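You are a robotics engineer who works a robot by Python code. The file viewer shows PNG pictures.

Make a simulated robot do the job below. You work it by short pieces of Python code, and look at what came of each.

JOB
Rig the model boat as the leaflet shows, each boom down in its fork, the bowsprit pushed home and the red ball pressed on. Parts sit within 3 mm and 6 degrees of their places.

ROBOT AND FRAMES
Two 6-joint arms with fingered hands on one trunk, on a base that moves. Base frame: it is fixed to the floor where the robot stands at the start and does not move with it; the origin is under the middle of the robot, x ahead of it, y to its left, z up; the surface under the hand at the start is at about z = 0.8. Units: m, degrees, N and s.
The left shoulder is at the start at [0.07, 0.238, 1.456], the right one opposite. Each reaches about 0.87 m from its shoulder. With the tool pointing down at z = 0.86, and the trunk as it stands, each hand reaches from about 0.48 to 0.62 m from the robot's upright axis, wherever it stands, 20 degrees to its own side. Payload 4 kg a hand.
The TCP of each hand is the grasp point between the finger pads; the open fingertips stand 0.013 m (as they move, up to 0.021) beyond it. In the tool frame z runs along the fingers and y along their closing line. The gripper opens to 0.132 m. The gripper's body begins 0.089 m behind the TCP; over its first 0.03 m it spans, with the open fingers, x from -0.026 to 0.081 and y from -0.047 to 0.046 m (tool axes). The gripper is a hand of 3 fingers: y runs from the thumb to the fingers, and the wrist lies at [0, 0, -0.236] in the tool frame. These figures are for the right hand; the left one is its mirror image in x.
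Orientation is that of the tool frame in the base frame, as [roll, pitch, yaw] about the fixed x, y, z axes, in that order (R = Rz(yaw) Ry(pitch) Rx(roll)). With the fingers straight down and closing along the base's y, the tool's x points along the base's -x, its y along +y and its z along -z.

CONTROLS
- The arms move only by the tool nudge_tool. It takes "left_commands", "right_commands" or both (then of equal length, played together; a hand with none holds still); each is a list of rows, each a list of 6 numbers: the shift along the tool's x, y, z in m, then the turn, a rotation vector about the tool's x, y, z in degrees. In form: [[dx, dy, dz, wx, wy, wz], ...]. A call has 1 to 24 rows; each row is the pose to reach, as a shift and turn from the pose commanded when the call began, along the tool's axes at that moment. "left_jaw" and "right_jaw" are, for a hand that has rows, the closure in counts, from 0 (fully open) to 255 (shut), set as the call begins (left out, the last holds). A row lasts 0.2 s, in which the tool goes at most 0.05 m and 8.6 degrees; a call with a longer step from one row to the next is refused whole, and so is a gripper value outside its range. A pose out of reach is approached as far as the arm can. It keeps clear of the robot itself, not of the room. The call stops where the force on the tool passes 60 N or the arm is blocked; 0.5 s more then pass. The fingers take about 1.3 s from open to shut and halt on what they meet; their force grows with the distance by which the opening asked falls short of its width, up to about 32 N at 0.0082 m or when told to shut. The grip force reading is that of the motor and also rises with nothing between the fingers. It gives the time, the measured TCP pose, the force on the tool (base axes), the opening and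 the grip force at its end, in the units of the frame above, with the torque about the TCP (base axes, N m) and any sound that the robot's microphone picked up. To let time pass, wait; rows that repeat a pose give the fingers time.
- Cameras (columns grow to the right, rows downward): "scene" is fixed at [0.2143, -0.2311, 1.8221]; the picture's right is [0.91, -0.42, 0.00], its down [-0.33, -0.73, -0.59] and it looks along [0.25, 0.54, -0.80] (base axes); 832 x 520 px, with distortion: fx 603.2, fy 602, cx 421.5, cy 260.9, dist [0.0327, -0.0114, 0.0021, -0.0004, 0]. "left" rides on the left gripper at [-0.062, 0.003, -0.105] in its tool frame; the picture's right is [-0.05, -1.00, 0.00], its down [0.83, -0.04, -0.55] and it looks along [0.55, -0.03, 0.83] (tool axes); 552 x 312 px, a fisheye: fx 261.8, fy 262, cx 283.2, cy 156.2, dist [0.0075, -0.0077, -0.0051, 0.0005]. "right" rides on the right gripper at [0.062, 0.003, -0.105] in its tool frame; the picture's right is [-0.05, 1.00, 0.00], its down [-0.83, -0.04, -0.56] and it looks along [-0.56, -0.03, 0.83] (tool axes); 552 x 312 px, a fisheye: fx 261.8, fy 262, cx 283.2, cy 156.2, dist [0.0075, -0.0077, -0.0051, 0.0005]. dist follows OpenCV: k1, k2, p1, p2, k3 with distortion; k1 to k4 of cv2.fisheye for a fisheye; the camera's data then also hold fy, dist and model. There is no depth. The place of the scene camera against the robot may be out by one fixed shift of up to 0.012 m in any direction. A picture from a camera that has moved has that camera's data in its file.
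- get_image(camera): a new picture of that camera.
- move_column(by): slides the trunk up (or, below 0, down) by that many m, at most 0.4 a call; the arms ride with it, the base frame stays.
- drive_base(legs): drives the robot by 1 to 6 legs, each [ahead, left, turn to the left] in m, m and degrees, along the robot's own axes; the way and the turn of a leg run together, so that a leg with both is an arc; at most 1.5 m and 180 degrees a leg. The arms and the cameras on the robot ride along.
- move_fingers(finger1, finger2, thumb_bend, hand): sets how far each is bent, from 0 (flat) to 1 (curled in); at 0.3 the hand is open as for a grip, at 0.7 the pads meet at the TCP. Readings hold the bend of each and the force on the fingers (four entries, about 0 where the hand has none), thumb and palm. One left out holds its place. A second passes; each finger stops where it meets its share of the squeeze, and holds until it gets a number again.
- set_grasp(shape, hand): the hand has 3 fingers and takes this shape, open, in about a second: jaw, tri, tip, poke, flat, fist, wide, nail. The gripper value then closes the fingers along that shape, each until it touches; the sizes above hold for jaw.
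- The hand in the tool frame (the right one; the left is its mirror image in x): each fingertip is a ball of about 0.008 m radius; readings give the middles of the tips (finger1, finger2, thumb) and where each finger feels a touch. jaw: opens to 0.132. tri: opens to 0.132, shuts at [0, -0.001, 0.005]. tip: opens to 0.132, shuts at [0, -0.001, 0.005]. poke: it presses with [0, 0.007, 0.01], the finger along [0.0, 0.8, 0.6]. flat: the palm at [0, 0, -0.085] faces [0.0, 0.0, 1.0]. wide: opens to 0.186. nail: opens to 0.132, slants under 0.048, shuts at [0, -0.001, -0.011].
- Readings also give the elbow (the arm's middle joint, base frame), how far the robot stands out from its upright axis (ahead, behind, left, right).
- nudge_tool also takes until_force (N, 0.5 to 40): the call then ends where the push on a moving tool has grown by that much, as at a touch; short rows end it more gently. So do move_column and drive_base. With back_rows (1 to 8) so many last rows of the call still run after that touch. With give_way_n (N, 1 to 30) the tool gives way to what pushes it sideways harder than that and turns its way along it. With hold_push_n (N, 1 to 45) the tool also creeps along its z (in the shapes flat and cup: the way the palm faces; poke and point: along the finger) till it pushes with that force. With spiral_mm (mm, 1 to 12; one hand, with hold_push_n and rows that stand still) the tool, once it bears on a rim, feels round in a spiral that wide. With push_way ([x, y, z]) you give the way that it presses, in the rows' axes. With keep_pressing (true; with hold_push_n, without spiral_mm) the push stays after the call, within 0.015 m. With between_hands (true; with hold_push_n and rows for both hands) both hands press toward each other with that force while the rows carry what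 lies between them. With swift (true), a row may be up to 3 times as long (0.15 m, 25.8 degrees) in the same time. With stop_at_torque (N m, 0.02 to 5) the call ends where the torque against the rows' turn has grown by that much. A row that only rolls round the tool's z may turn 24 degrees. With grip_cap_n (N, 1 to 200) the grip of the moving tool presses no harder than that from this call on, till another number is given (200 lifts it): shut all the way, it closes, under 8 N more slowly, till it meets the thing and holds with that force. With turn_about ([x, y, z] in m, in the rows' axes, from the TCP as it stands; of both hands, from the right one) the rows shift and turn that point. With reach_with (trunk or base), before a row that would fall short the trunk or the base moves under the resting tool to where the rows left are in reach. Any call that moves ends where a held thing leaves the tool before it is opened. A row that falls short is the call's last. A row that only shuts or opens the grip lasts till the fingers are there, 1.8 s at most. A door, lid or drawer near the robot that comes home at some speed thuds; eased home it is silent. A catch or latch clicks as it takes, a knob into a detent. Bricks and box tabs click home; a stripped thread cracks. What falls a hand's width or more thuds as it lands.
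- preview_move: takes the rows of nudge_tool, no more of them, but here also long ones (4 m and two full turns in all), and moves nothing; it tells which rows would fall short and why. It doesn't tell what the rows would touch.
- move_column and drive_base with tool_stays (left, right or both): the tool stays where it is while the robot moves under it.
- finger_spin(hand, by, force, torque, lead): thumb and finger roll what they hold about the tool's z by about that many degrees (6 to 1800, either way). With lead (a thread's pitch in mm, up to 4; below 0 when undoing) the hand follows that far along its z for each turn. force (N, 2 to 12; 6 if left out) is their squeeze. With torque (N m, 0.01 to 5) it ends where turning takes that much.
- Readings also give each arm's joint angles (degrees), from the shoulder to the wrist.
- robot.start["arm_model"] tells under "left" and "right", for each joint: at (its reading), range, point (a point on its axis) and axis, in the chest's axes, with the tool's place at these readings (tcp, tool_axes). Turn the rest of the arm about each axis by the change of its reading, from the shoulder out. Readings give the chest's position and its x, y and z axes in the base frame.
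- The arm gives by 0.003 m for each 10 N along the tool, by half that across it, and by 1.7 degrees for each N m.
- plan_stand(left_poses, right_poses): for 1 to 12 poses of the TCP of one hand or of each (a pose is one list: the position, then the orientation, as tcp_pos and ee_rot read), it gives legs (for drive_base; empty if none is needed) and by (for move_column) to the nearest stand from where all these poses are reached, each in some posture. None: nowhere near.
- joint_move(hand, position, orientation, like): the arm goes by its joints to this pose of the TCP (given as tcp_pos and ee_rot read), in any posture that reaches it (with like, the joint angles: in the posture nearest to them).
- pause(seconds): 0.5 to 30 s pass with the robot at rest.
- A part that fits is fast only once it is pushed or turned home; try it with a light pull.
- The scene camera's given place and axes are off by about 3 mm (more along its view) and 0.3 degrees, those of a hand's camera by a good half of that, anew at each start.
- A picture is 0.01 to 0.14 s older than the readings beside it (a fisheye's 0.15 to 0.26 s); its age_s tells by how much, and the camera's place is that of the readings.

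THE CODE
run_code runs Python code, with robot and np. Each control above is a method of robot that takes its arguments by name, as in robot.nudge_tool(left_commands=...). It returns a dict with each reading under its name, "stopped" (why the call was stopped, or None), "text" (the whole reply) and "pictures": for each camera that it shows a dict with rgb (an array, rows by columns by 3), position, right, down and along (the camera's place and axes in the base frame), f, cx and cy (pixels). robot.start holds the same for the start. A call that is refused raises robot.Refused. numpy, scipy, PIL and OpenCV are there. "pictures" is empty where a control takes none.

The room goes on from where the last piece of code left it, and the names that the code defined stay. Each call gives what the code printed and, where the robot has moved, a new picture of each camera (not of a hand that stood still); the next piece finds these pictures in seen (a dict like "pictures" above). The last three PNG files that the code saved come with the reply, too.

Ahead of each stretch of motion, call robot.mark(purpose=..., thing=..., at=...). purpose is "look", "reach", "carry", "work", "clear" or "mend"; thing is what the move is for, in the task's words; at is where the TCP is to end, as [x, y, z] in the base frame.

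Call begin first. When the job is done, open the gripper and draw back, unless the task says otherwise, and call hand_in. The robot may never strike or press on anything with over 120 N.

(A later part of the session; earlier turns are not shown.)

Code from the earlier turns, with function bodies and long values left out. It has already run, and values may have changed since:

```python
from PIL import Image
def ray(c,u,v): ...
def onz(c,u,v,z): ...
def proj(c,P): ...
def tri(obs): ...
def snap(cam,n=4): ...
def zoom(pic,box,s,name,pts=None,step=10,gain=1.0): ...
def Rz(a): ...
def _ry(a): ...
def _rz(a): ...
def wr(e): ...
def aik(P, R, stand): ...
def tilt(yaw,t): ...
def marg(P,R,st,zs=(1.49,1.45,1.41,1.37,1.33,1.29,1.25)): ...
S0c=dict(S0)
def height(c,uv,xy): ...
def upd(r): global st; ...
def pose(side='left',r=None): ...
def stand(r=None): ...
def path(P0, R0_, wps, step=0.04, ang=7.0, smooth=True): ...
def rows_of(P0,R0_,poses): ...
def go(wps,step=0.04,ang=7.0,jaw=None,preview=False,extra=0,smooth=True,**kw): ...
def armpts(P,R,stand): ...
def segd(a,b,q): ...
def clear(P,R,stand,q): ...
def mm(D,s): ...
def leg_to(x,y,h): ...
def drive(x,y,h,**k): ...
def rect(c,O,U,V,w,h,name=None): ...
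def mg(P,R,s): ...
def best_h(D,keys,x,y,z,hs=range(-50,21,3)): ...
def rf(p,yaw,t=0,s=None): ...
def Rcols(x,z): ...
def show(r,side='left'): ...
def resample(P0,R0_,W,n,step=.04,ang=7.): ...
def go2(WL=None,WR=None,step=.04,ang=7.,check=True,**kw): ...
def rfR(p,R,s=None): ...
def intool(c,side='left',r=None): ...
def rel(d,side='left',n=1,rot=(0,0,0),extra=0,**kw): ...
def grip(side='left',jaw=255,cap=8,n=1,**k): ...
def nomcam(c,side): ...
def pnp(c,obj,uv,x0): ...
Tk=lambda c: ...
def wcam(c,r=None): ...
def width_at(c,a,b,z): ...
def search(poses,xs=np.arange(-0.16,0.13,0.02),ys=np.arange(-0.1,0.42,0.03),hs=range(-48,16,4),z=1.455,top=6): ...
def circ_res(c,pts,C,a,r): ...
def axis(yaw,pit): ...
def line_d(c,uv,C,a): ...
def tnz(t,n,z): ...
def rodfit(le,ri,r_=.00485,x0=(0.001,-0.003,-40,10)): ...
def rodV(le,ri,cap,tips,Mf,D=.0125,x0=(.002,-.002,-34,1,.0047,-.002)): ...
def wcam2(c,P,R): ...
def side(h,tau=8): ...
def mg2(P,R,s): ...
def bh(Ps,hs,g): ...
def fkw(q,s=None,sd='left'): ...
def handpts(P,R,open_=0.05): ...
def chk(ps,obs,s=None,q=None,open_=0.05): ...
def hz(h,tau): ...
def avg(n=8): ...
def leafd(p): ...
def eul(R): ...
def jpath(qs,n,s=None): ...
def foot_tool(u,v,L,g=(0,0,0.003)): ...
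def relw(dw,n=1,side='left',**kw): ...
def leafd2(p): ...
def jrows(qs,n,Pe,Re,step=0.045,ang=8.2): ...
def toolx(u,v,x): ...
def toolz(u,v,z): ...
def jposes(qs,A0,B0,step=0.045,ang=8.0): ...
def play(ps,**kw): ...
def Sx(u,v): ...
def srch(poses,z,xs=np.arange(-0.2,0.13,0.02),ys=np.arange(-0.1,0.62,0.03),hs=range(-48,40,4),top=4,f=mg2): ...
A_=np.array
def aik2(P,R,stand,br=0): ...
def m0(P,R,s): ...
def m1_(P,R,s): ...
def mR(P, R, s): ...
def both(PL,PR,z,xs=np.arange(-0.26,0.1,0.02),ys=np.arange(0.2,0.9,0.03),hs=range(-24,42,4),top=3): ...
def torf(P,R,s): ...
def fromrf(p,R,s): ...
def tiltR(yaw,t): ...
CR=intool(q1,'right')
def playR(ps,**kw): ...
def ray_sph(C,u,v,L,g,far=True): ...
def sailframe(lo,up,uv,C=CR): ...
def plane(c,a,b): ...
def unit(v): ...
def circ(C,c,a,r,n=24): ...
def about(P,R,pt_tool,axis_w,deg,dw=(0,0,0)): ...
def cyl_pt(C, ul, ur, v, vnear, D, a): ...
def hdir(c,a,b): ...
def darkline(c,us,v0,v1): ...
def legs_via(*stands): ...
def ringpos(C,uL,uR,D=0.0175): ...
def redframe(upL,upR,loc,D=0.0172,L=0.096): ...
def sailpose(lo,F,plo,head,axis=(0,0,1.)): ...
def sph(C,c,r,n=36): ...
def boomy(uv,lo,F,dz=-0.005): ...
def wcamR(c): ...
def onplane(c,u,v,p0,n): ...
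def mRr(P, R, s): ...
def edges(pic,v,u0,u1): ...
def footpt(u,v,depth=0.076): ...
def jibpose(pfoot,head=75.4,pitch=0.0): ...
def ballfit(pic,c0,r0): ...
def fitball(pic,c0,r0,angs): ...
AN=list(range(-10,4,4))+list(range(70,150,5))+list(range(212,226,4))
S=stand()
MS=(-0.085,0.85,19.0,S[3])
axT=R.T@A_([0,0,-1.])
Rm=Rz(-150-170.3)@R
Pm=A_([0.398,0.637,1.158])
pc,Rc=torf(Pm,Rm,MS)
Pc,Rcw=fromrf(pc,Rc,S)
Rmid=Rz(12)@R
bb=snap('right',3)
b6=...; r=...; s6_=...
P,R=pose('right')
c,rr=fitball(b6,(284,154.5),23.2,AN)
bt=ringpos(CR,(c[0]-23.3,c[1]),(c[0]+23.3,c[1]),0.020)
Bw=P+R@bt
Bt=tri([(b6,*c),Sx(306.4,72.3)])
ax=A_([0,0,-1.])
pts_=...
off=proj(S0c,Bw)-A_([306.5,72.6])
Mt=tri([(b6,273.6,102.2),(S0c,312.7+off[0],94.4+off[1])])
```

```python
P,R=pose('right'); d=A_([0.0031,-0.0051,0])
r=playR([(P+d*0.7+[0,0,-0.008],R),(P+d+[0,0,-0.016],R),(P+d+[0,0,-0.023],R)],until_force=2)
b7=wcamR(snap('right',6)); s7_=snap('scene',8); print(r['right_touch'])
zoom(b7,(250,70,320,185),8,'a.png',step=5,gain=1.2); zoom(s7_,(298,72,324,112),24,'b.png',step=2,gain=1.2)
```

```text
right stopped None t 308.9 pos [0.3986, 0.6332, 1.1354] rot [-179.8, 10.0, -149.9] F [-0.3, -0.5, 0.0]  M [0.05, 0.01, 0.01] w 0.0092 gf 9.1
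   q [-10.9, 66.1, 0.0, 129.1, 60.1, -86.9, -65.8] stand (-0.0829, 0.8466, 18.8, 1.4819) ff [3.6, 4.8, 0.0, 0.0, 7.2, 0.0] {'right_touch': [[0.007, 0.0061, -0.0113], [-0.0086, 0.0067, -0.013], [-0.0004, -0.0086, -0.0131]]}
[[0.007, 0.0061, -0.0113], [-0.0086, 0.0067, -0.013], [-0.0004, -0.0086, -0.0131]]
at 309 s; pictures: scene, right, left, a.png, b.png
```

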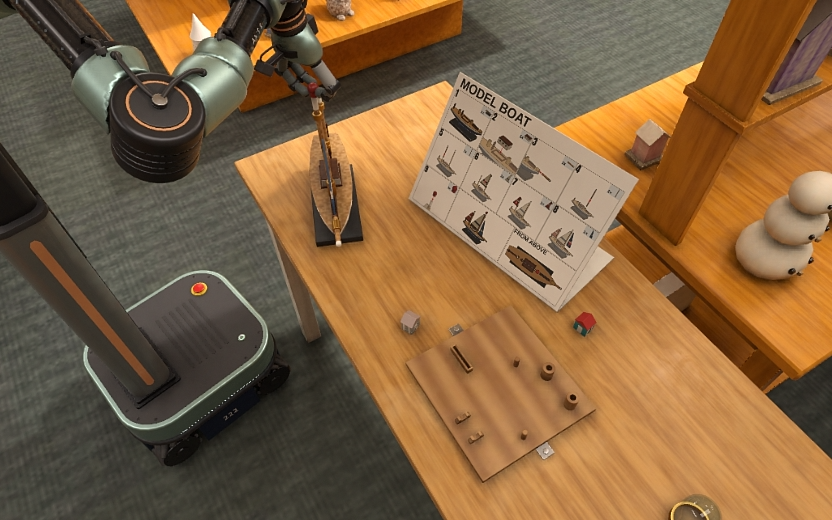

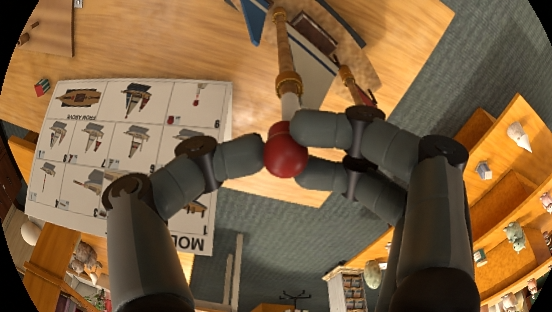

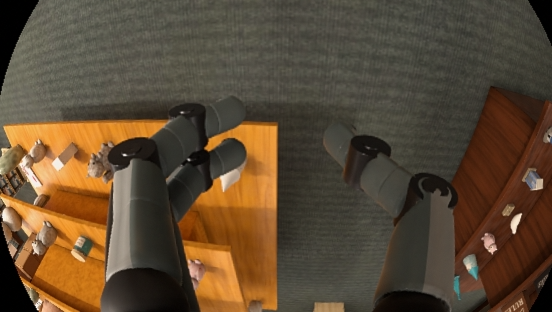

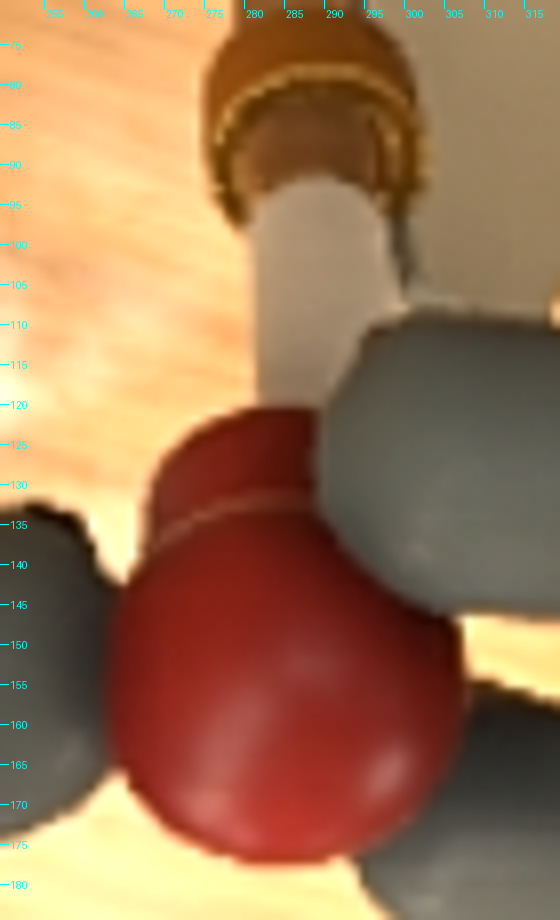

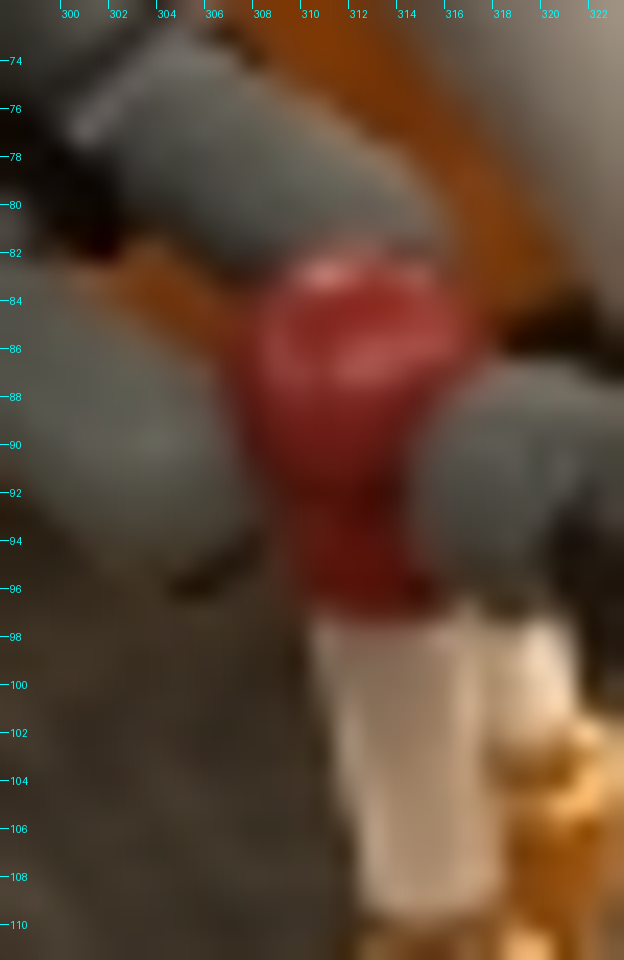

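```python
def latsolve(b,ballpx_scene,mast_left_uv,mast_scene=(312.7,94.4),gap=0.019):
    P,R=pose('right'); c,rr=fitball(b,(284,154.5),23.2,AN)
    Bw=P+R@ringpos(CR,(c[0]-23.3,c[1]),(c[0]+23.3,c[1]),0.020); off=proj(S0c,Bw)-A_(ballpx_scene)
    # plane tangent to the mast's left side in the hand camera
    n=plane(b,*mast_left_uv); o=A_(b['position']); n=n*np.sign(n@A_(b['right']))
    d=ray(S0c,mast_scene[0]+off[0],mast_scene[1]+off[1]); os=A_(S0c['position'])
    M=os+d*((0.005-(os-o)@n)/(d@n)); return Bw,M,M-Bw,c
print(latsolve(b7,(312.3,87.0),((280.9,98),(281.6,119))))
print('cap foot',tri([(b6,273.7,70.5),(b7,289.3,91.3)]))
P,R=pose('right'); Bw=P+R@bt
print('by arm pose',Mt[0]-Bw)
print('cap foot at same z',onz(b6,273.7,70.5,1.096),onz(b7,289.3,91.3,1.096))
```

```text
(array([0.3968, 0.6309, 1.1451]), array([0.3961, 0.635 , 1.1263]), array([-0.0007,  0.004 , -0.0188]), array([284.53, 154.96]))
cap foot (array([0.3926, 0.6321, 1.0958]), [array([ 0.3, -0.2]), array([-0.3,  0.2])])
by arm pose [ 0.0008  0.0044 -0.0198]
cap foot at same z [0.3927 0.632  1.096 ] [0.3923 0.6321 1.096 ]
at 309 s; pictures: none, as the robot has not moved
```

```python
r=relw([0,0.0036,-0.0005],n=2,side='right',until_force=2)
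b8=wcamR(snap('right',6)); s8_=snap('scene',8)
zoom(b8,(250,70,320,185),8,'a.png',step=5,gain=1.2); zoom(s8_,(298,72,324,112),24,'b.png',step=2,gain=1.2)
```

```text
right stopped None t 309.7 pos [0.3999, 0.6373, 1.1347] rot [-179.8, 10.0, -149.9] F [-0.4, -0.5, 0.3]  M [-0.02, -0.02, -0.03] w 0.0092 gf 9.3
   q [-9.6, 63.1, 0.0, 129.1, 58.6, -89.5, -66.7] stand (-0.0829, 0.8466, 18.8, 1.4819) ff [3.6, 4.8, 0.1, 0.1, 7.3, 0.1] {'right_touch': [[0.007, 0.0053, -0.0103], [-0.0071, 0.0069, -0.0133], [-0.0015, -0.0094, -0.0126]]}
at 310 s; pictures: scene, right, a.png, b.png
```

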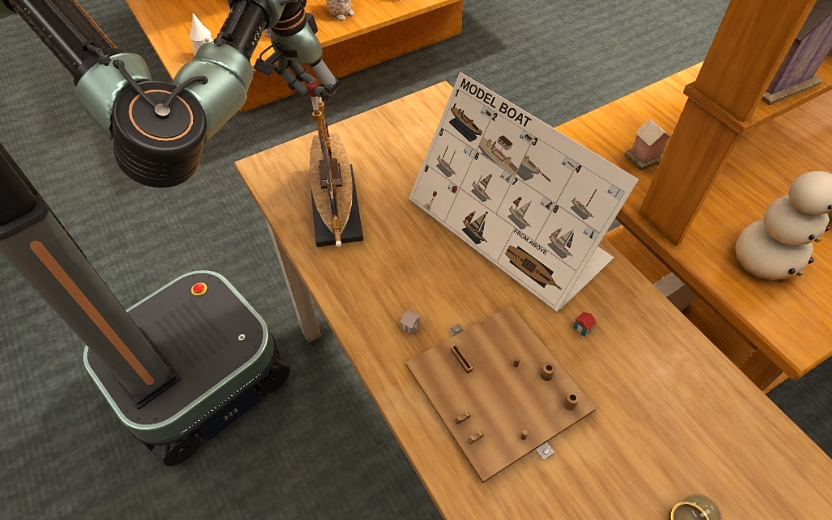

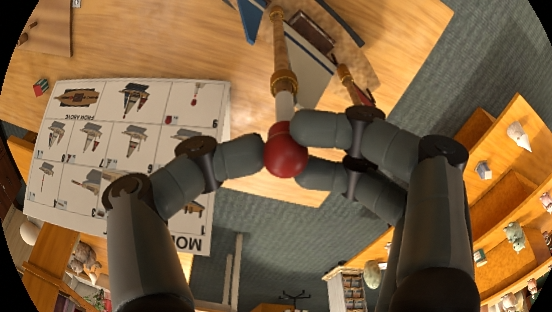

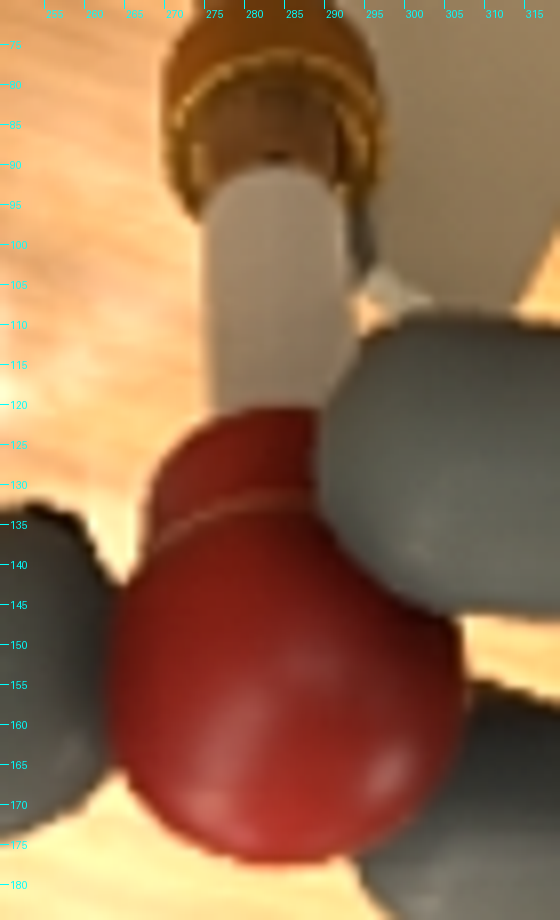

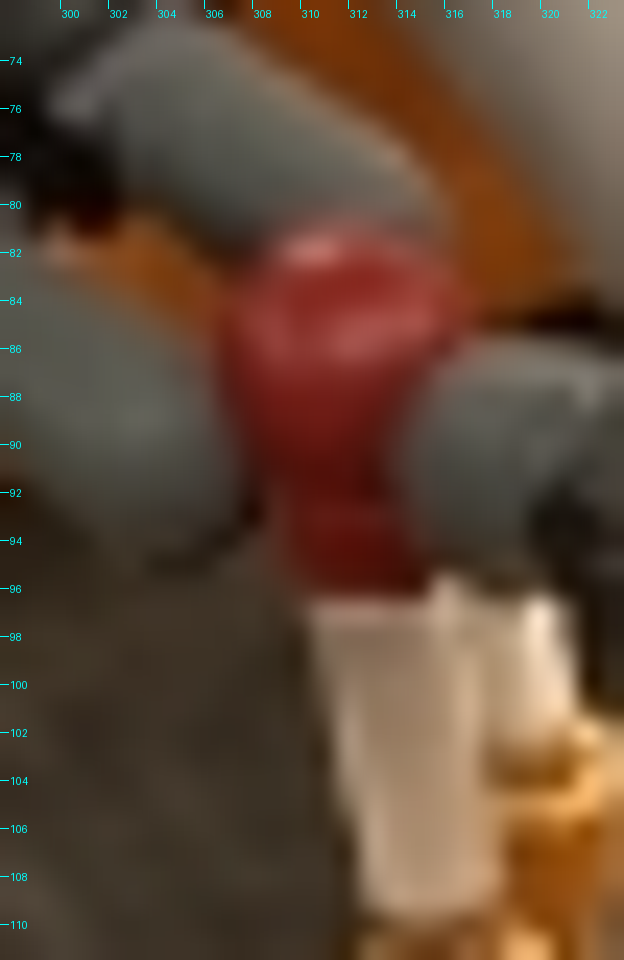

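```python
def scball(s,c0):
    a=s['rgb'].astype(float); g=np.clip((a[...,0]-a[...,1])-0.0,0,None); v0=int(round(c0[1]))
    for v in range(v0-2,v0+10): print(v,' '.join('%3d'%x for x in (a[v,303:321,0]-1.7*a[v,1,None if False else 0]*0-1.7*a[v,303:321,1])))
print('   ',' '.join('%3d'%u for u in range(303,321))); scball(s8_,(311.8,86))
print(latsolve(b8,(311.8,86.1),((274.8,98),(275.8,119))))
P,R=pose('right'); print('by arm pose',Mt[0]-(P+R@bt))
```

```text
303 304 305 306 307 308 309 310 311 312 313 314 315 316 317 318 319 320
84 -14   2  14  18  26  32  38  50  53  50  47  41  34  35  26  19  10   8
85 -34 -20  -2  16  35  33  33  45  41  31  26  25  23  31  23  17   8  14
86 -46 -40 -23   0  36  40  32  37  33  21  25  31  28  22 -10 -32 -42 -42
87 -52 -48 -33 -11  29  45  42  45  44  40  42  39  18 -17 -39 -52 -59 -64
88 -54 -53 -44 -24  20  41  51  52  52  48  46  30  -3 -34 -47 -49 -52 -50
89 -57 -55 -48 -31   3  36  47  50  50  49  41  15 -17 -41 -51 -51 -48 -45
90 -50 -48 -43 -32  -8  24  41  47  47  45  33   3 -27 -39 -46 -48 -44 -50
91 -41 -40 -39 -33 -16  14  32  42  45  42  31   0 -27 -36 -41 -42 -40 -44
92 -35 -35 -33 -29 -17   9  19  37  44  42  34   8 -20 -31 -35 -38 -37 -28
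93 -27 -26 -23 -21 -13  13  12  34  39  41  32  15  -9 -24 -31 -33 -32 -10
94 -23 -23 -20 -12  -5  -7   6  32  43  48  42  29   1 -12 -22 -25 -24  -7
95 -22 -13 -11 -10 -20 -15   0  22  37  42  40  33  17  -5 -13 -20 -24 -14
(array([0.3981, 0.635 , 1.1444]), array([0.3973, 0.6359, 1.126 ]), array([-0.0008,  0.0009, -0.0184]), array([284.53, 154.97]))
by arm pose [-0.0005  0.0003 -0.0191]
at 310 s; pictures: none, as the robot has not moved
```

```python
P,R=pose('right'); z0=P[2]; d=A_([-0.0006,0.0006,0])
ps=[(P+d*min(1,(i+1)/1.5)+[0,0,-0.001*(i+1)],R) for i in range(14)]
r=playR(ps,until_force=2.2); print('sank',z0-pose('right')[0][2],r['right_touch'])
b9=wcamR(snap('right',6)); s9_=snap('scene',8)
zoom(b9,(250,70,320,185),8,'a.png',step=5,gain=1.2); zoom(s9_,(298,72,324,112),24,'b.png',step=2,gain=1.2)
```

```text
right stopped stopped in row 14 (right hand): the force on the tool changed by as much as was asked; the commanded pose now lies on the row's line, as far along as the tool got t 313.2 pos [0.3997, 0.6365, 1.1249] rot [-179.8, 10.0, -149.9] F [0.8, 0.2, 0.0]  M [-0.01, 0.01, 0.0] w 0.0093 gf 8.5
   q [-10.5, 60.8, 0.0, 128.4, 56.4, -89.7, -68.1] stand (-0.0829, 0.8466, 18.8, 1.4819) ff [3.2, 5.5, 0.0, 0.0, 7.7, 0.0] {'right_touch': [[0.007, 0.0061, -0.0106], [-0.0082, 0.007, -0.0131], [-0.0008, -0.0093, -0.0125]]}
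sank 0.009800000000000031 [[0.007, 0.0061, -0.0106], [-0.0082, 0.007, -0.0131], [-0.0008, -0.0093, -0.0125]]
at 313 s; pictures: scene, right, a.png, b.png
```

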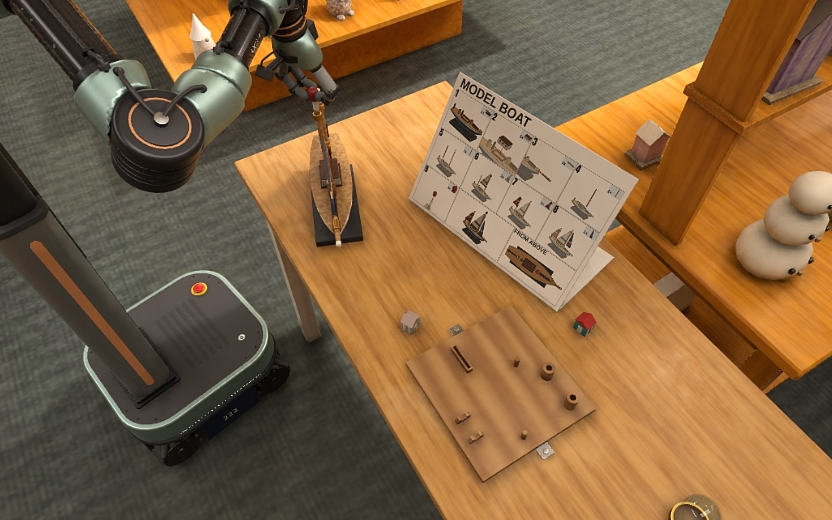

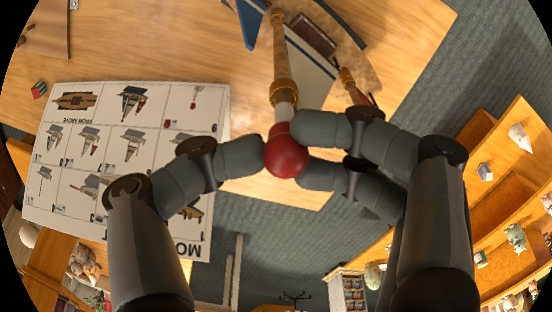

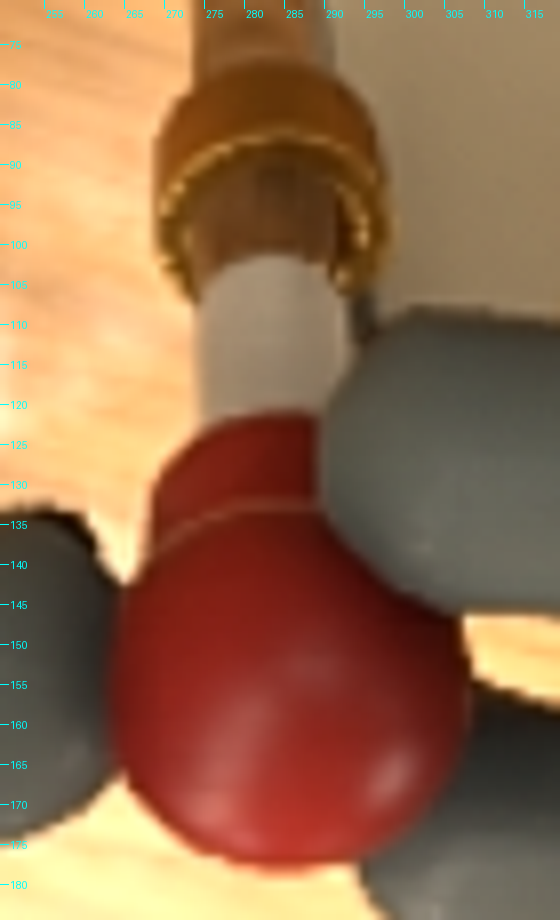

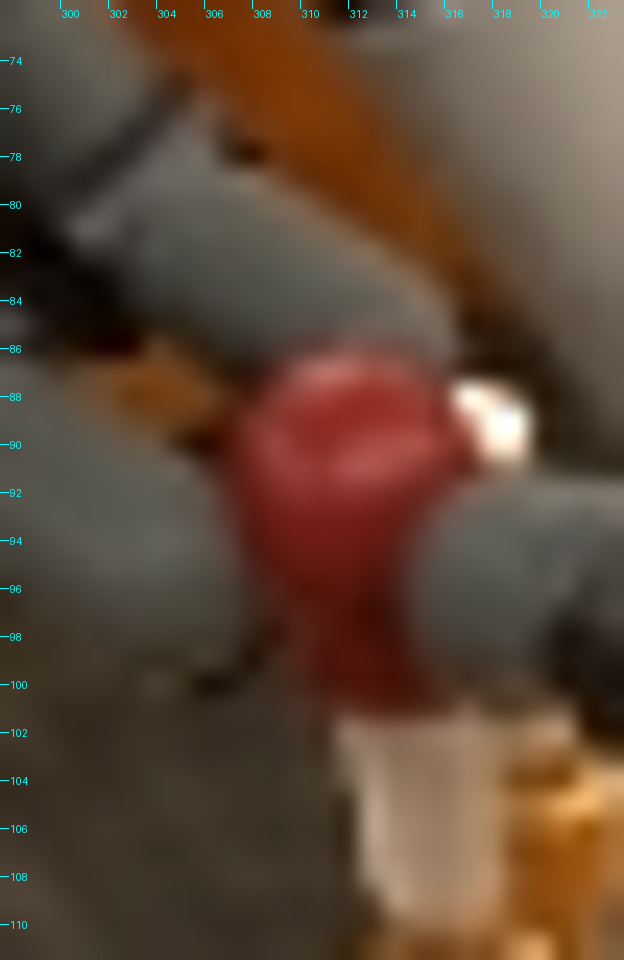

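```python
P,R=pose('right'); z1=P[2]
robot.mark(purpose='work',thing='red ball',at=(P-[0,0,0.003]).tolist())
ps=[(P+[0,0,-0.0008*(i+1)],R) for i in range(9)]
r=playR(ps,until_force=8); print('sank',z1-pose('right')[0][2],r['right_touch'],r['right_fingertips']); print([l for l in r['text'].split('\n') if not l.startswith(('left_','right_'))])
b10=wcamR(snap('right',6)); s10_=snap('scene',8); print(fitball(b9,(284,154.5),23.2,AN),fitball(b10,(284,154.5),23.2,AN))
zoom(b10,(250,70,320,185),8,'a.png',step=5,gain=1.2); zoom(s10_,(298,72,324,112),24,'b.png',step=2,gain=1.2)
```

```text
right stopped None t 315.5 pos [0.3999, 0.6381, 1.1166] rot [-179.8, 10.0, -149.9] F [0.3, -0.4, 3.1]  M [-0.01, 0.04, -0.01] w 0.0059 gf 9.2
   q [-10.3, 57.9, 0.0, 127.8, 54.1, -90.9, -69.6] stand (-0.0829, 0.8466, 18.8, 1.482) ff [4.5, 4.4, 0.0, 0.0, 7.5, 0.0] {'right_touch': [[0.0062, 0.0066, -0.0122], [-0.006, 0.0067, -0.0131], [0.0009, -0.0072, -0.0131]]}
sank 0.008299999999999974 [[0.0062, 0.0066, -0.0122], [-0.006, 0.0067, -0.0131], [0.0009, -0.0072, -0.0131]] [[0.0126, 0.0096, -0.0117], [-0.0126, 0.0076, -0.0116], [-0.0003, -0.0131, -0.0128]]
['time_s: 315.5', "right joints allow a turn about the tool's z of: [240.0, -100.0]", 'trunk travel left (down, up): [-0.928, 0.012]', 'robot x, y, heading: [-0.0829, 0.8466, 18.8]', 'stands out: [0.455, 0.269, 0.572, 0.59]', 'chest position: [-0.0849, 0.8508, 1.482]', 'chest axes: [[0.9458, 0.3247, -0.0012], [-0.3247, 0.9458, -0.0001], [0.0011, 0.0005, 1.0]]']
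(array([285.1 , 155.36]), np.float64(23.12)) (array([284.53, 155.08]), np.float64(22.65))
at 315 s; pictures: scene, right, a.png, b.png
```

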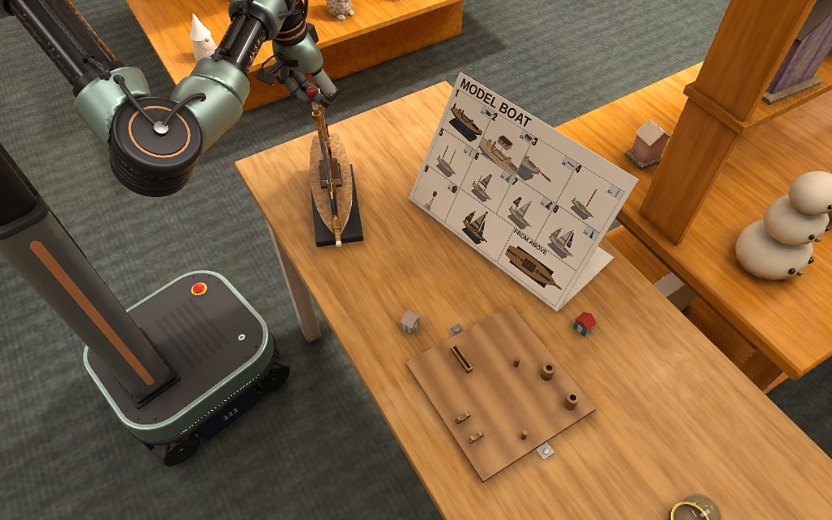

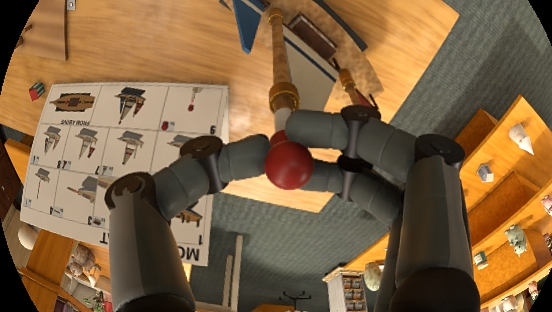

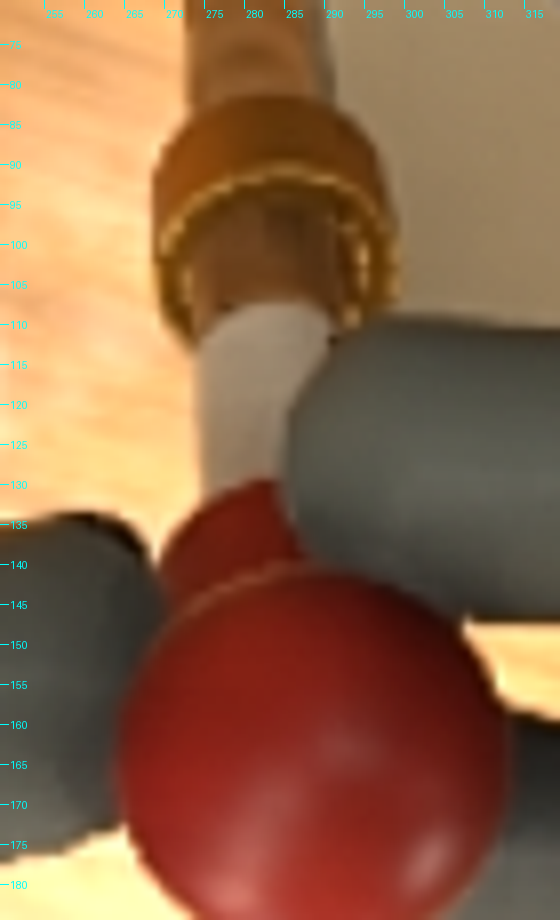

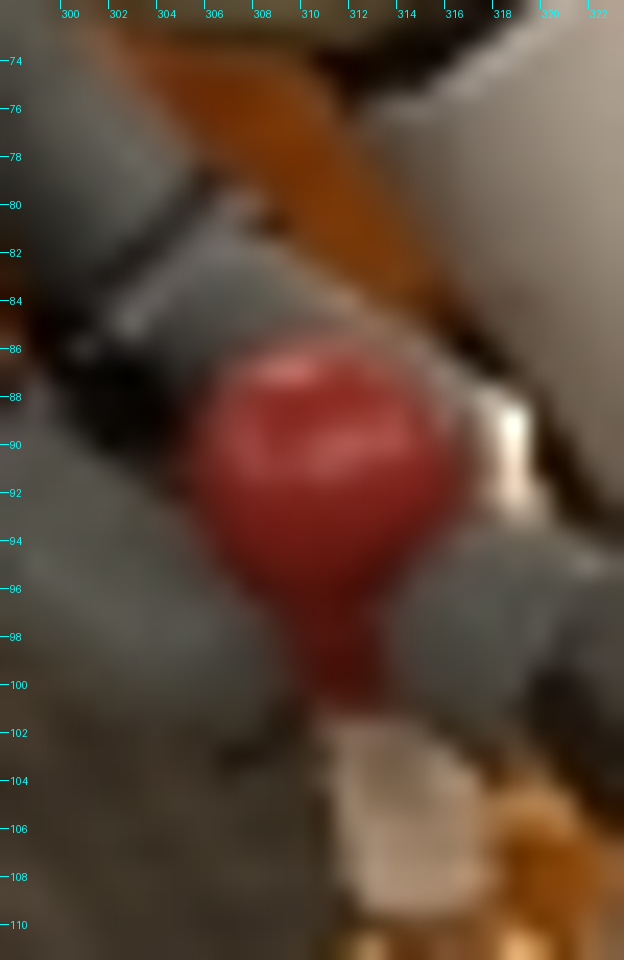

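```python
P,R=pose('right')
Bc=A_([0.3997,0.6365,1.1249])+R@A_([-0.0005,0.0003,-0.0135]); Pp=Bc-R@A_([0,0.0037,0.0015]); print(Bc,Pp)
robot.mark(purpose='reach',thing='red ball',at=(Pp+[0,0,0.012]).tolist())
r=grip('right',195,200)
b11=wcamR(snap('right',6)); s11_=snap('scene',8)
r=playR([(P+[0,0,0.012],R),(P+[0,0,0.025],R),(Pp+[0,0,0.016],R)])
b12=wcamR(snap('right',6)); s12_=snap('scene',8)
zoom(b11,(240,70,330,200),7,'a.png',step=5,gain=1.2); zoom(s12_,(298,72,324,112),24,'b.png',step=2,gain=1.2); zoom(b12,(240,50,330,180),7,'c.png',step=5,gain=1.2)
```

```text
[0.3979 0.6359 1.1383] [0.3995 0.6325 1.1398]
right stopped None t 316.7 pos [0.3992, 0.6372, 1.1163] rot [-179.8, 10.0, -149.9] F [-0.1, -0.4, -0.3] [0.38, -0.16, 0.79] M [-0.02, -0.01, 0.0] w 0.0306 gf 0.0
   q [-10.4, 57.8, 0.0, 127.8, 54.0, -90.9, -69.7] stand (-0.0829, 0.8466, 18.8, 1.4819) ff [0.1, 0.0, 0.0, 0.0, 0.0, 0.1] {}
   tips [[0.0119, 0.0228, -0.011], [-0.0116, 0.0229, -0.0106], [-0.0002, -0.0252, -0.0124]]
right stopped None t 317.8 pos [0.3992, 0.6329, 1.1555] rot [-179.8, 10.0, -149.9] F [0.2, 0.2, -0.3]  M [-0.01, 0.03, 0.03] w 0.0309 gf 0.1
   q [-10.0, 71.7, 0.0, 130.5, 64.8, -85.0, -62.8] stand (-0.0829, 0.8466, 18.8, 1.4819) ff [0.1, 0.0, 0.0, 0.0, 0.0, 0.0] {}
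at 318 s; pictures: scene, right, a.png, b.png, c.png
```

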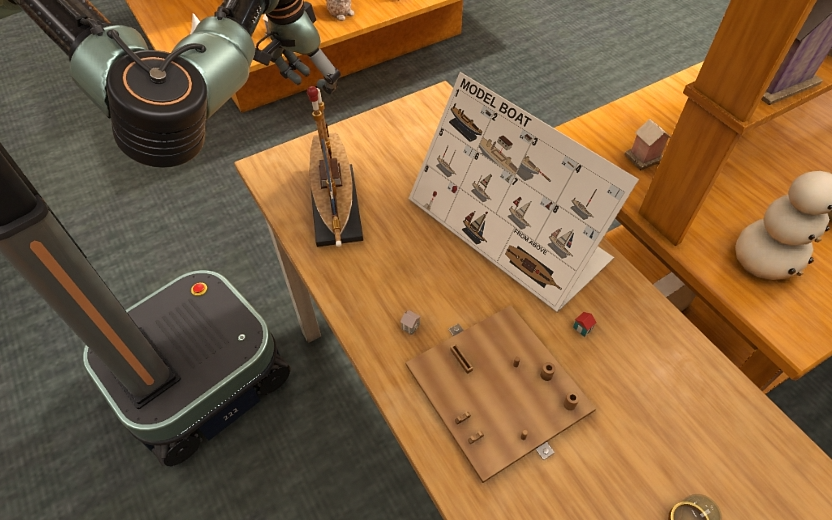

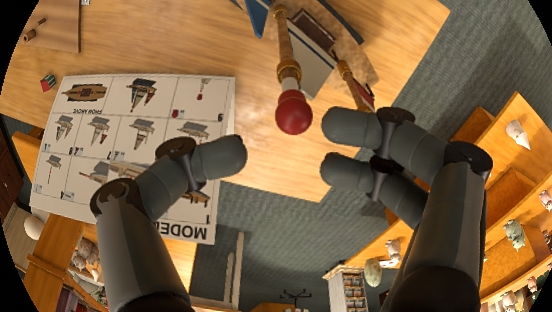

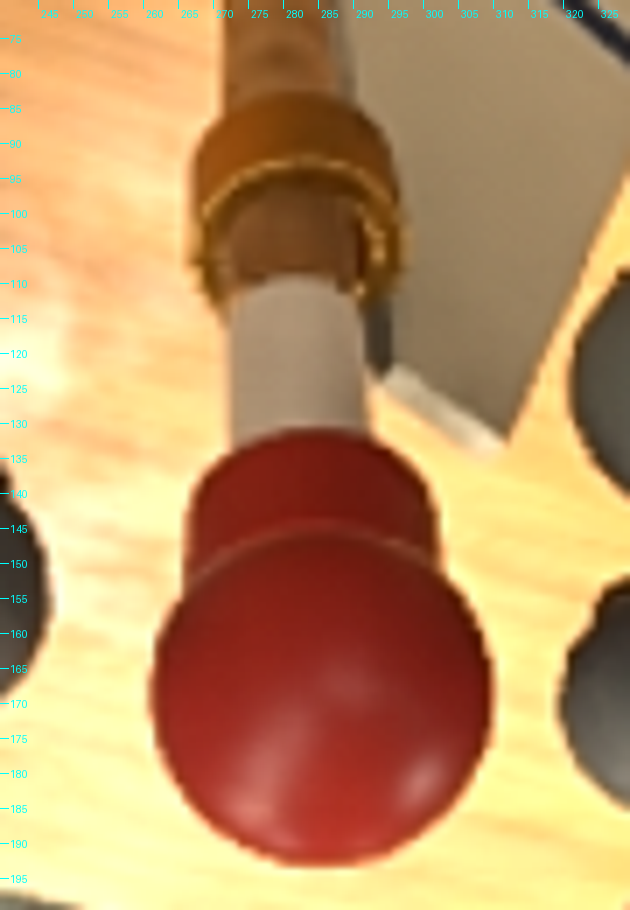

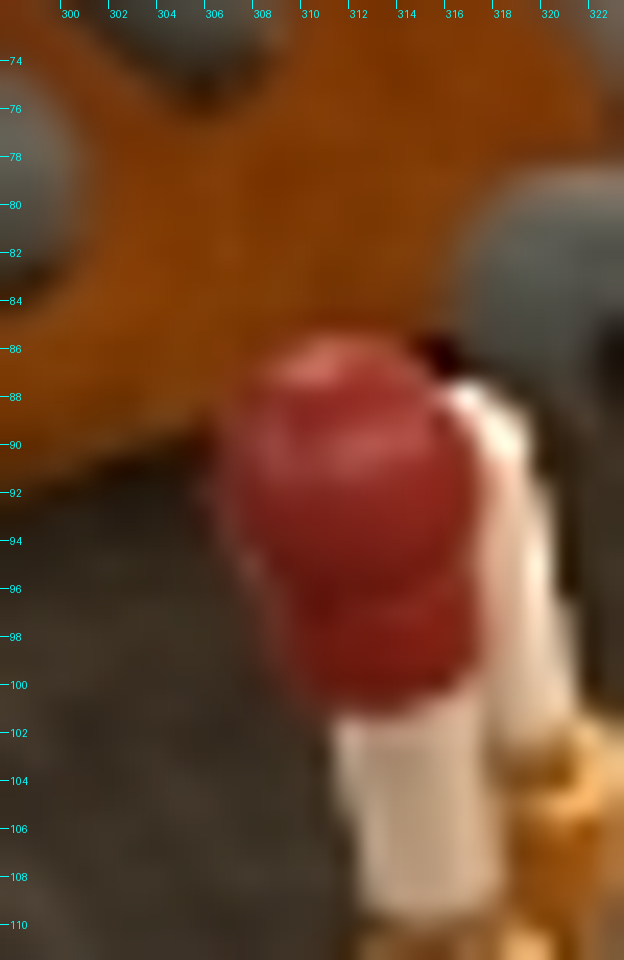

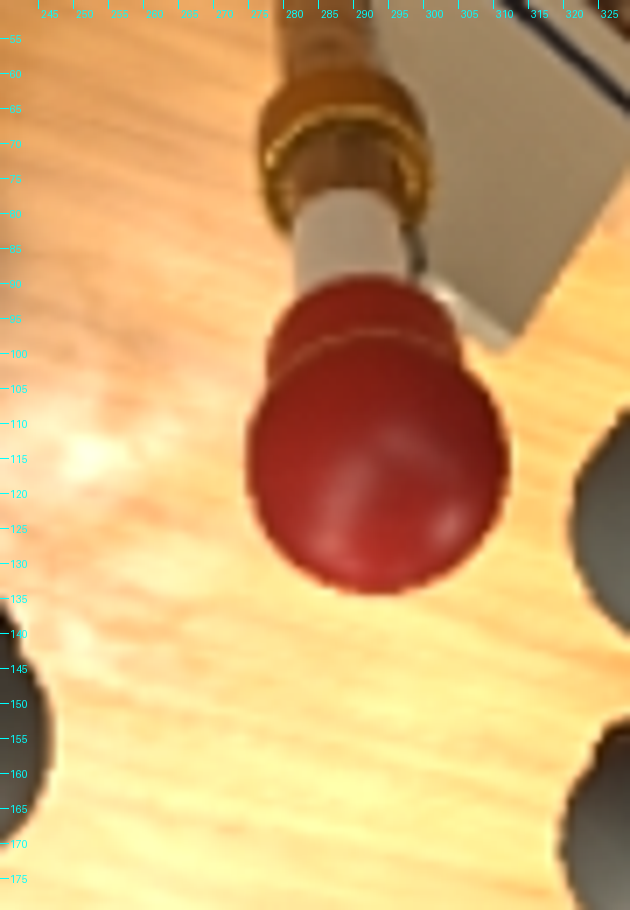

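```python
P,R=pose('right')
bt12=ringpos(CR,(274.6,115.4),(312.4,115.4),0.020); corr=A_([-0.0015,0.0012,-0.003])   # camera frame -> true tool frame, from the grasp
print('ball tool',bt12+corr,'world',P+R@(bt12+corr))
def neckgap(b,ballc,rad,capfoot):
    Bw=ringpos(b,(ballc[0]-rad,ballc[1]),(ballc[0]+rad,ballc[1]),0.020); d=ray(b,*capfoot); o=A_(b['position']); h=unit(np.r_[(o-Bw)[:2],0])
    q=height(b,capfoot,(Bw+h*0.005)[:2]); return Bw,Bw[2]-q[2]
print('centre above cap foot',neckgap(b12,(293.5,115.4),18.9,(289.3,76.4)),neckgap(b11,(285.5,168.8),24.6,(281.5,109.2)))
Pp=P+R@(bt12+corr)-R@A_([0,0.0037,0.0015]); print(Pp-P)
r=grip('right',255,200)
b13=wcamR(snap('right',4)); zoom(b13,(240,50,330,200),6,'a.png',step=5,gain=1.2)
```

```text
ball tool [0.003  0.0051 0.0194] world [0.397  0.6375 1.1358]
centre above cap foot (array([0.3968, 0.6359, 1.1326]), np.float64(0.0367227575205431)) (array([0.3972, 0.6352, 1.1343]), np.float64(0.0362334438975378))
[-0.0006  0.0012 -0.0182]
right stopped None t 319.7 pos [0.3995, 0.633, 1.1554] rot [-179.8, 10.0, -149.9] F [0.2, 0.7, -0.1] [0.01, -0.03, 0.07] M [-0.03, 0.02, 0.02] w 0.0 gf 31.3
   q [-10.0, 71.7, 0.0, 130.5, 64.8, -85.1, -62.9] stand (-0.0829, 0.8466, 18.8, 1.4819) ff [0.0, 0.1, 0.0, 0.0, 0.0, 0.0] {}
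   tips [[0.0124, 0.0021, -0.0115], [-0.0117, 0.0026, -0.0123], [0.0, -0.0063, -0.015]]
at 320 s; pictures: scene, right, a.png
```

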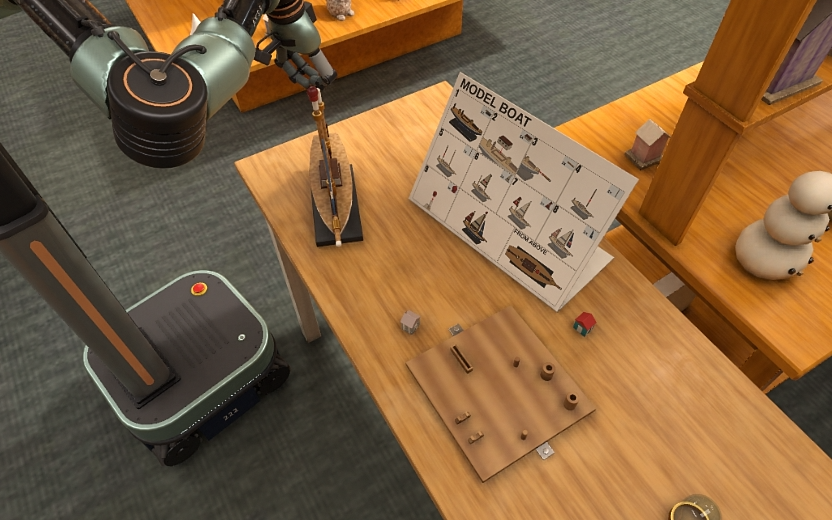

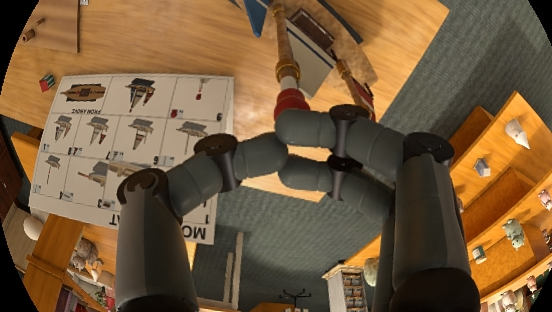

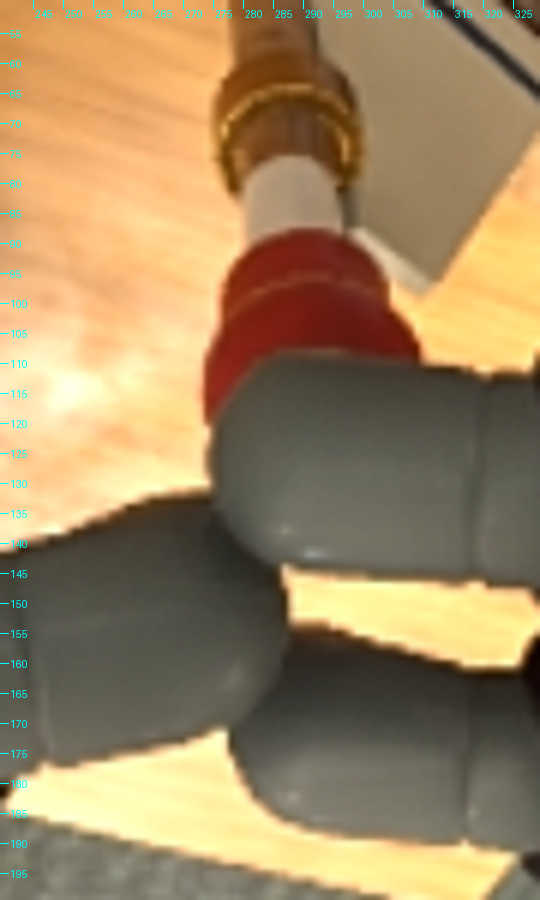

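```python
P,R=pose('right'); z2=P[2]; d=A_([-0.0006,0.0008,0])
robot.mark(purpose='work',thing='red ball',at=(P+d-[0,0,0.022]).tolist())
dz=[0.005,0.010,0.013,0.015,0.0165,0.018,0.0195,0.021,0.0225,0.024,0.0255,0.027,0.0285,0.030]
r=playR([(P+d*min(1,(i+1)/2)+[0,0,-x],R) for i,x in enumerate(dz)],until_force=14)
print('sank',z2-pose('right')[0][2],r['right_touch'],r['right_fingertips']); print([l for l in r['text'].split('\n') if not l.startswith(('left_','right_'))])
b14=wcamR(snap('right',6)); s14_=snap('scene',8)
zoom(b14,(240,60,330,200),6.5,'a.png',step=5,gain=1.2); zoom(s14_,(298,72,324,112),24,'b.png',step=2,gain=1.2)
```

```text
right stopped stopped in row 11 (right hand): the force on the tool changed by as much as was asked; the commanded pose now lies on the row's line, as far along as the tool got t 322.4 pos [0.3999, 0.6357, 1.1394] rot [-179.8, 10.1, -149.8] F [0.1, -0.3, 4.3]  M [0.0, 0.01, 0.03] w 0.0 gf 32.1
   q [-10.6, 66.3, 0.0, 129.5, 60.5, -87.0, -65.5] stand (-0.0829, 0.8466, 18.9, 1.4818) ff [0.0, 0.1, 0.1, 0.0, 0.0, 0.0] {'heard': 'snap'}
Traceback (most recent call last):
  File "code270", line 5, in <module>
    print('sank',z2-pose('right')[0][2],r['right_touch'],r['right_fingertips']); print([l for l in r['text'].split('\n') if not l.startswith(('left_','right_'))])
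                                        ~^^^^^^^^^^^^^^^
KeyError: 'right_touch'
at 322 s; pictures: scene, right
```

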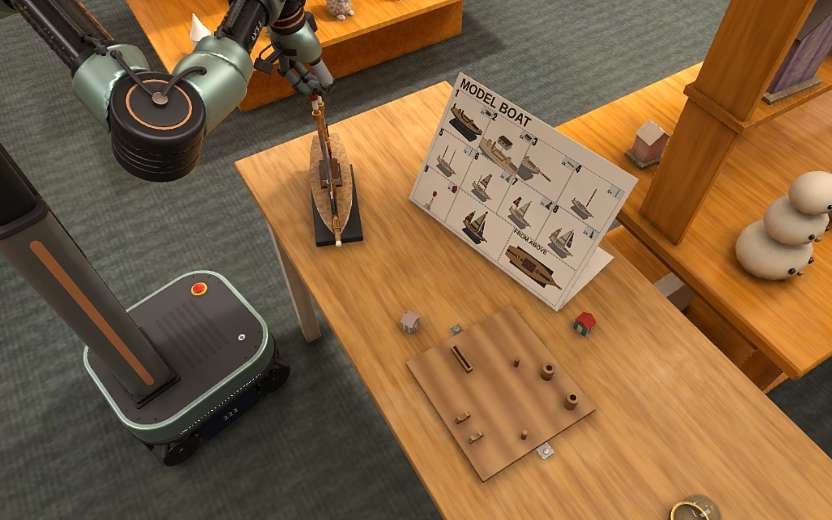

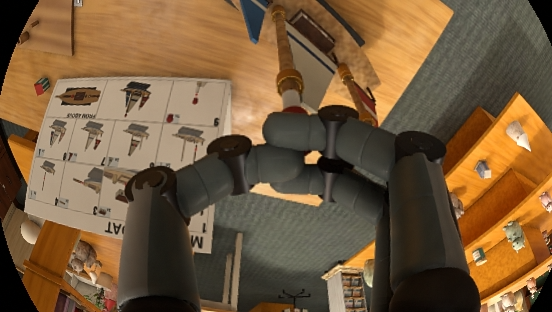

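```python
print(r['text'][-1300:])
b14=wcamR(snap('right',6)); s14_=snap('scene',8)
zoom(b14,(240,0,350,200),5,'a.png',step=10,gain=1.2); zoom(s14_,(290,72,370,250),5.5,'b.png',step=10,gain=1.2)
```

```text
r_force: 0.1
left_shape: jaw
left_bend: [0.59, 0.59, 0.58]
left_finger forces: [0.0, 0.0, 0.0, 0.0, 0.0, 0.0]
left_fingertips: [[-0.0117, 0.0267, 0.0052], [0.0124, 0.0276, 0.0056], [0.0004, -0.0283, 0.0042]]
left_joint angles: [-7.6, 52.7, 0.0, 118.6, 49.5, -97.1, 8.2]
left_elbow: [-0.1768, 1.34, 1.2852]
right_tcp_pos: [0.3999, 0.6357, 1.1394]
right_ee_rot: [-179.8, 10.1, -149.8]
right_ft_force: [0.1, -0.3, 4.3]
right_moment: [0.0, 0.01, 0.03]
right_width: 0.0
right_finger_force: 32.1
right_shape: nail
right_bend: [0.78, 0.78, 0.9]
right_finger forces: [0.0, 0.1, 0.1, 0.0, 0.0, 0.0]
right_fingertips: [[0.0121, 0.0002, -0.0134], [-0.0118, -0.0002, -0.0125], [0.0004, -0.0013, -0.0156]]
right_joint angles: [-10.6, 66.3, 0.0, 129.5, 60.5, -87.0, -65.5]
right_elbow: [0.1582, 0.3735, 1.3515]
right joints allow a turn about the tool's z of: [230.0, -100.0]
trunk travel left (down, up): [-0.928, 0.012]
robot x, y, heading: [-0.0829, 0.8466, 18.9]
stands out: [0.455, 0.269, 0.572, 0.61]
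chest position: [-0.0854, 0.8523, 1.4818]
chest axes: [[0.9458, 0.3248, -0.0011], [-0.3248, 0.9458, -0.0005], [0.0009, 0.0008, 1.0]]
heard: snap
stopped in row 11 (right hand): the force on the tool changed by as much as was asked; the commanded pose now lies on the row's line, as far along as the tool got
at 323 s; pictures: a.png, b.png
```

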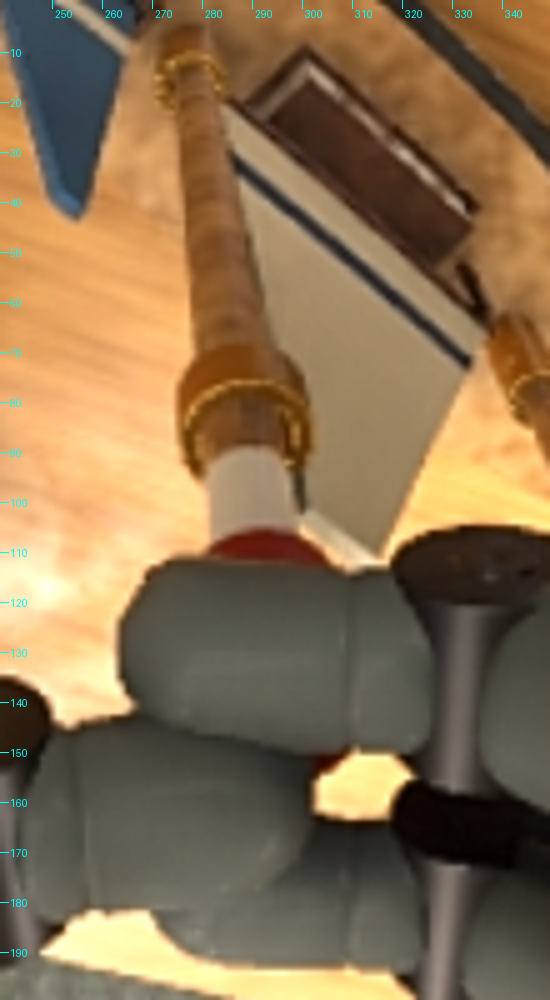

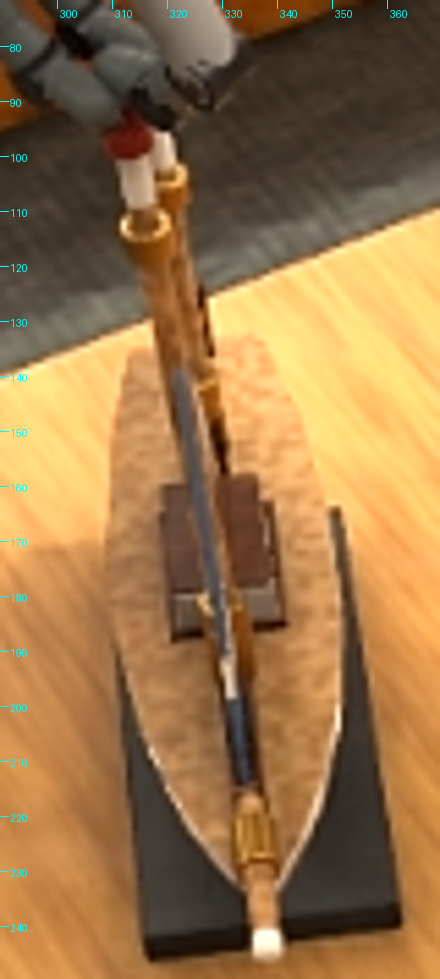

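```python
P,R=pose('right')
robot.mark(purpose='clear',thing='red ball',at=(P+[0,0,0.018]).tolist())
r=relw([0,0,0.018],n=2,side='right')
b15=wcamR(snap('right',8)); s15_=snap('scene',8)
ims=[]
for p in (b13,b15):
    zoom(p,(262,50,322,135),10,'t.png',step=5,gain=1.2); ims.append(Image.open('t.png').copy())
M=Image.new('RGB',(1200,850)); [M.paste(im,(600*i,0)) for i,im in enumerate(ims)]; M.save('a.png')
ims=[]
for p in (s12_,s15_):
    zoom(p,(298,80,324,120),22,'t.png',step=2,gain=1.2); ims.append(Image.open('t.png').copy())
M=Image.new('RGB',(1144,880)); [M.paste(im,(572*i,0)) for i,im in enumerate(ims)]; M.save('b.png')
```

```text
right stopped None t 323.4 pos [0.3984, 0.6349, 1.1558] rot [-179.7, 10.1, -149.9] F [0.7, 0.3, -0.5]  M [0.01, 0.0, -0.01] w 0.0 gf 32.4
   q [-10.2, 72.0, 0.0, 130.8, 64.8, -84.7, -62.6] stand (-0.0829, 0.8466, 18.8, 1.4818) ff [0.0, 0.1, 0.1, 0.0, 0.0, 0.0] {}
at 324 s; pictures: scene, right, a.png, t.png, b.png
```

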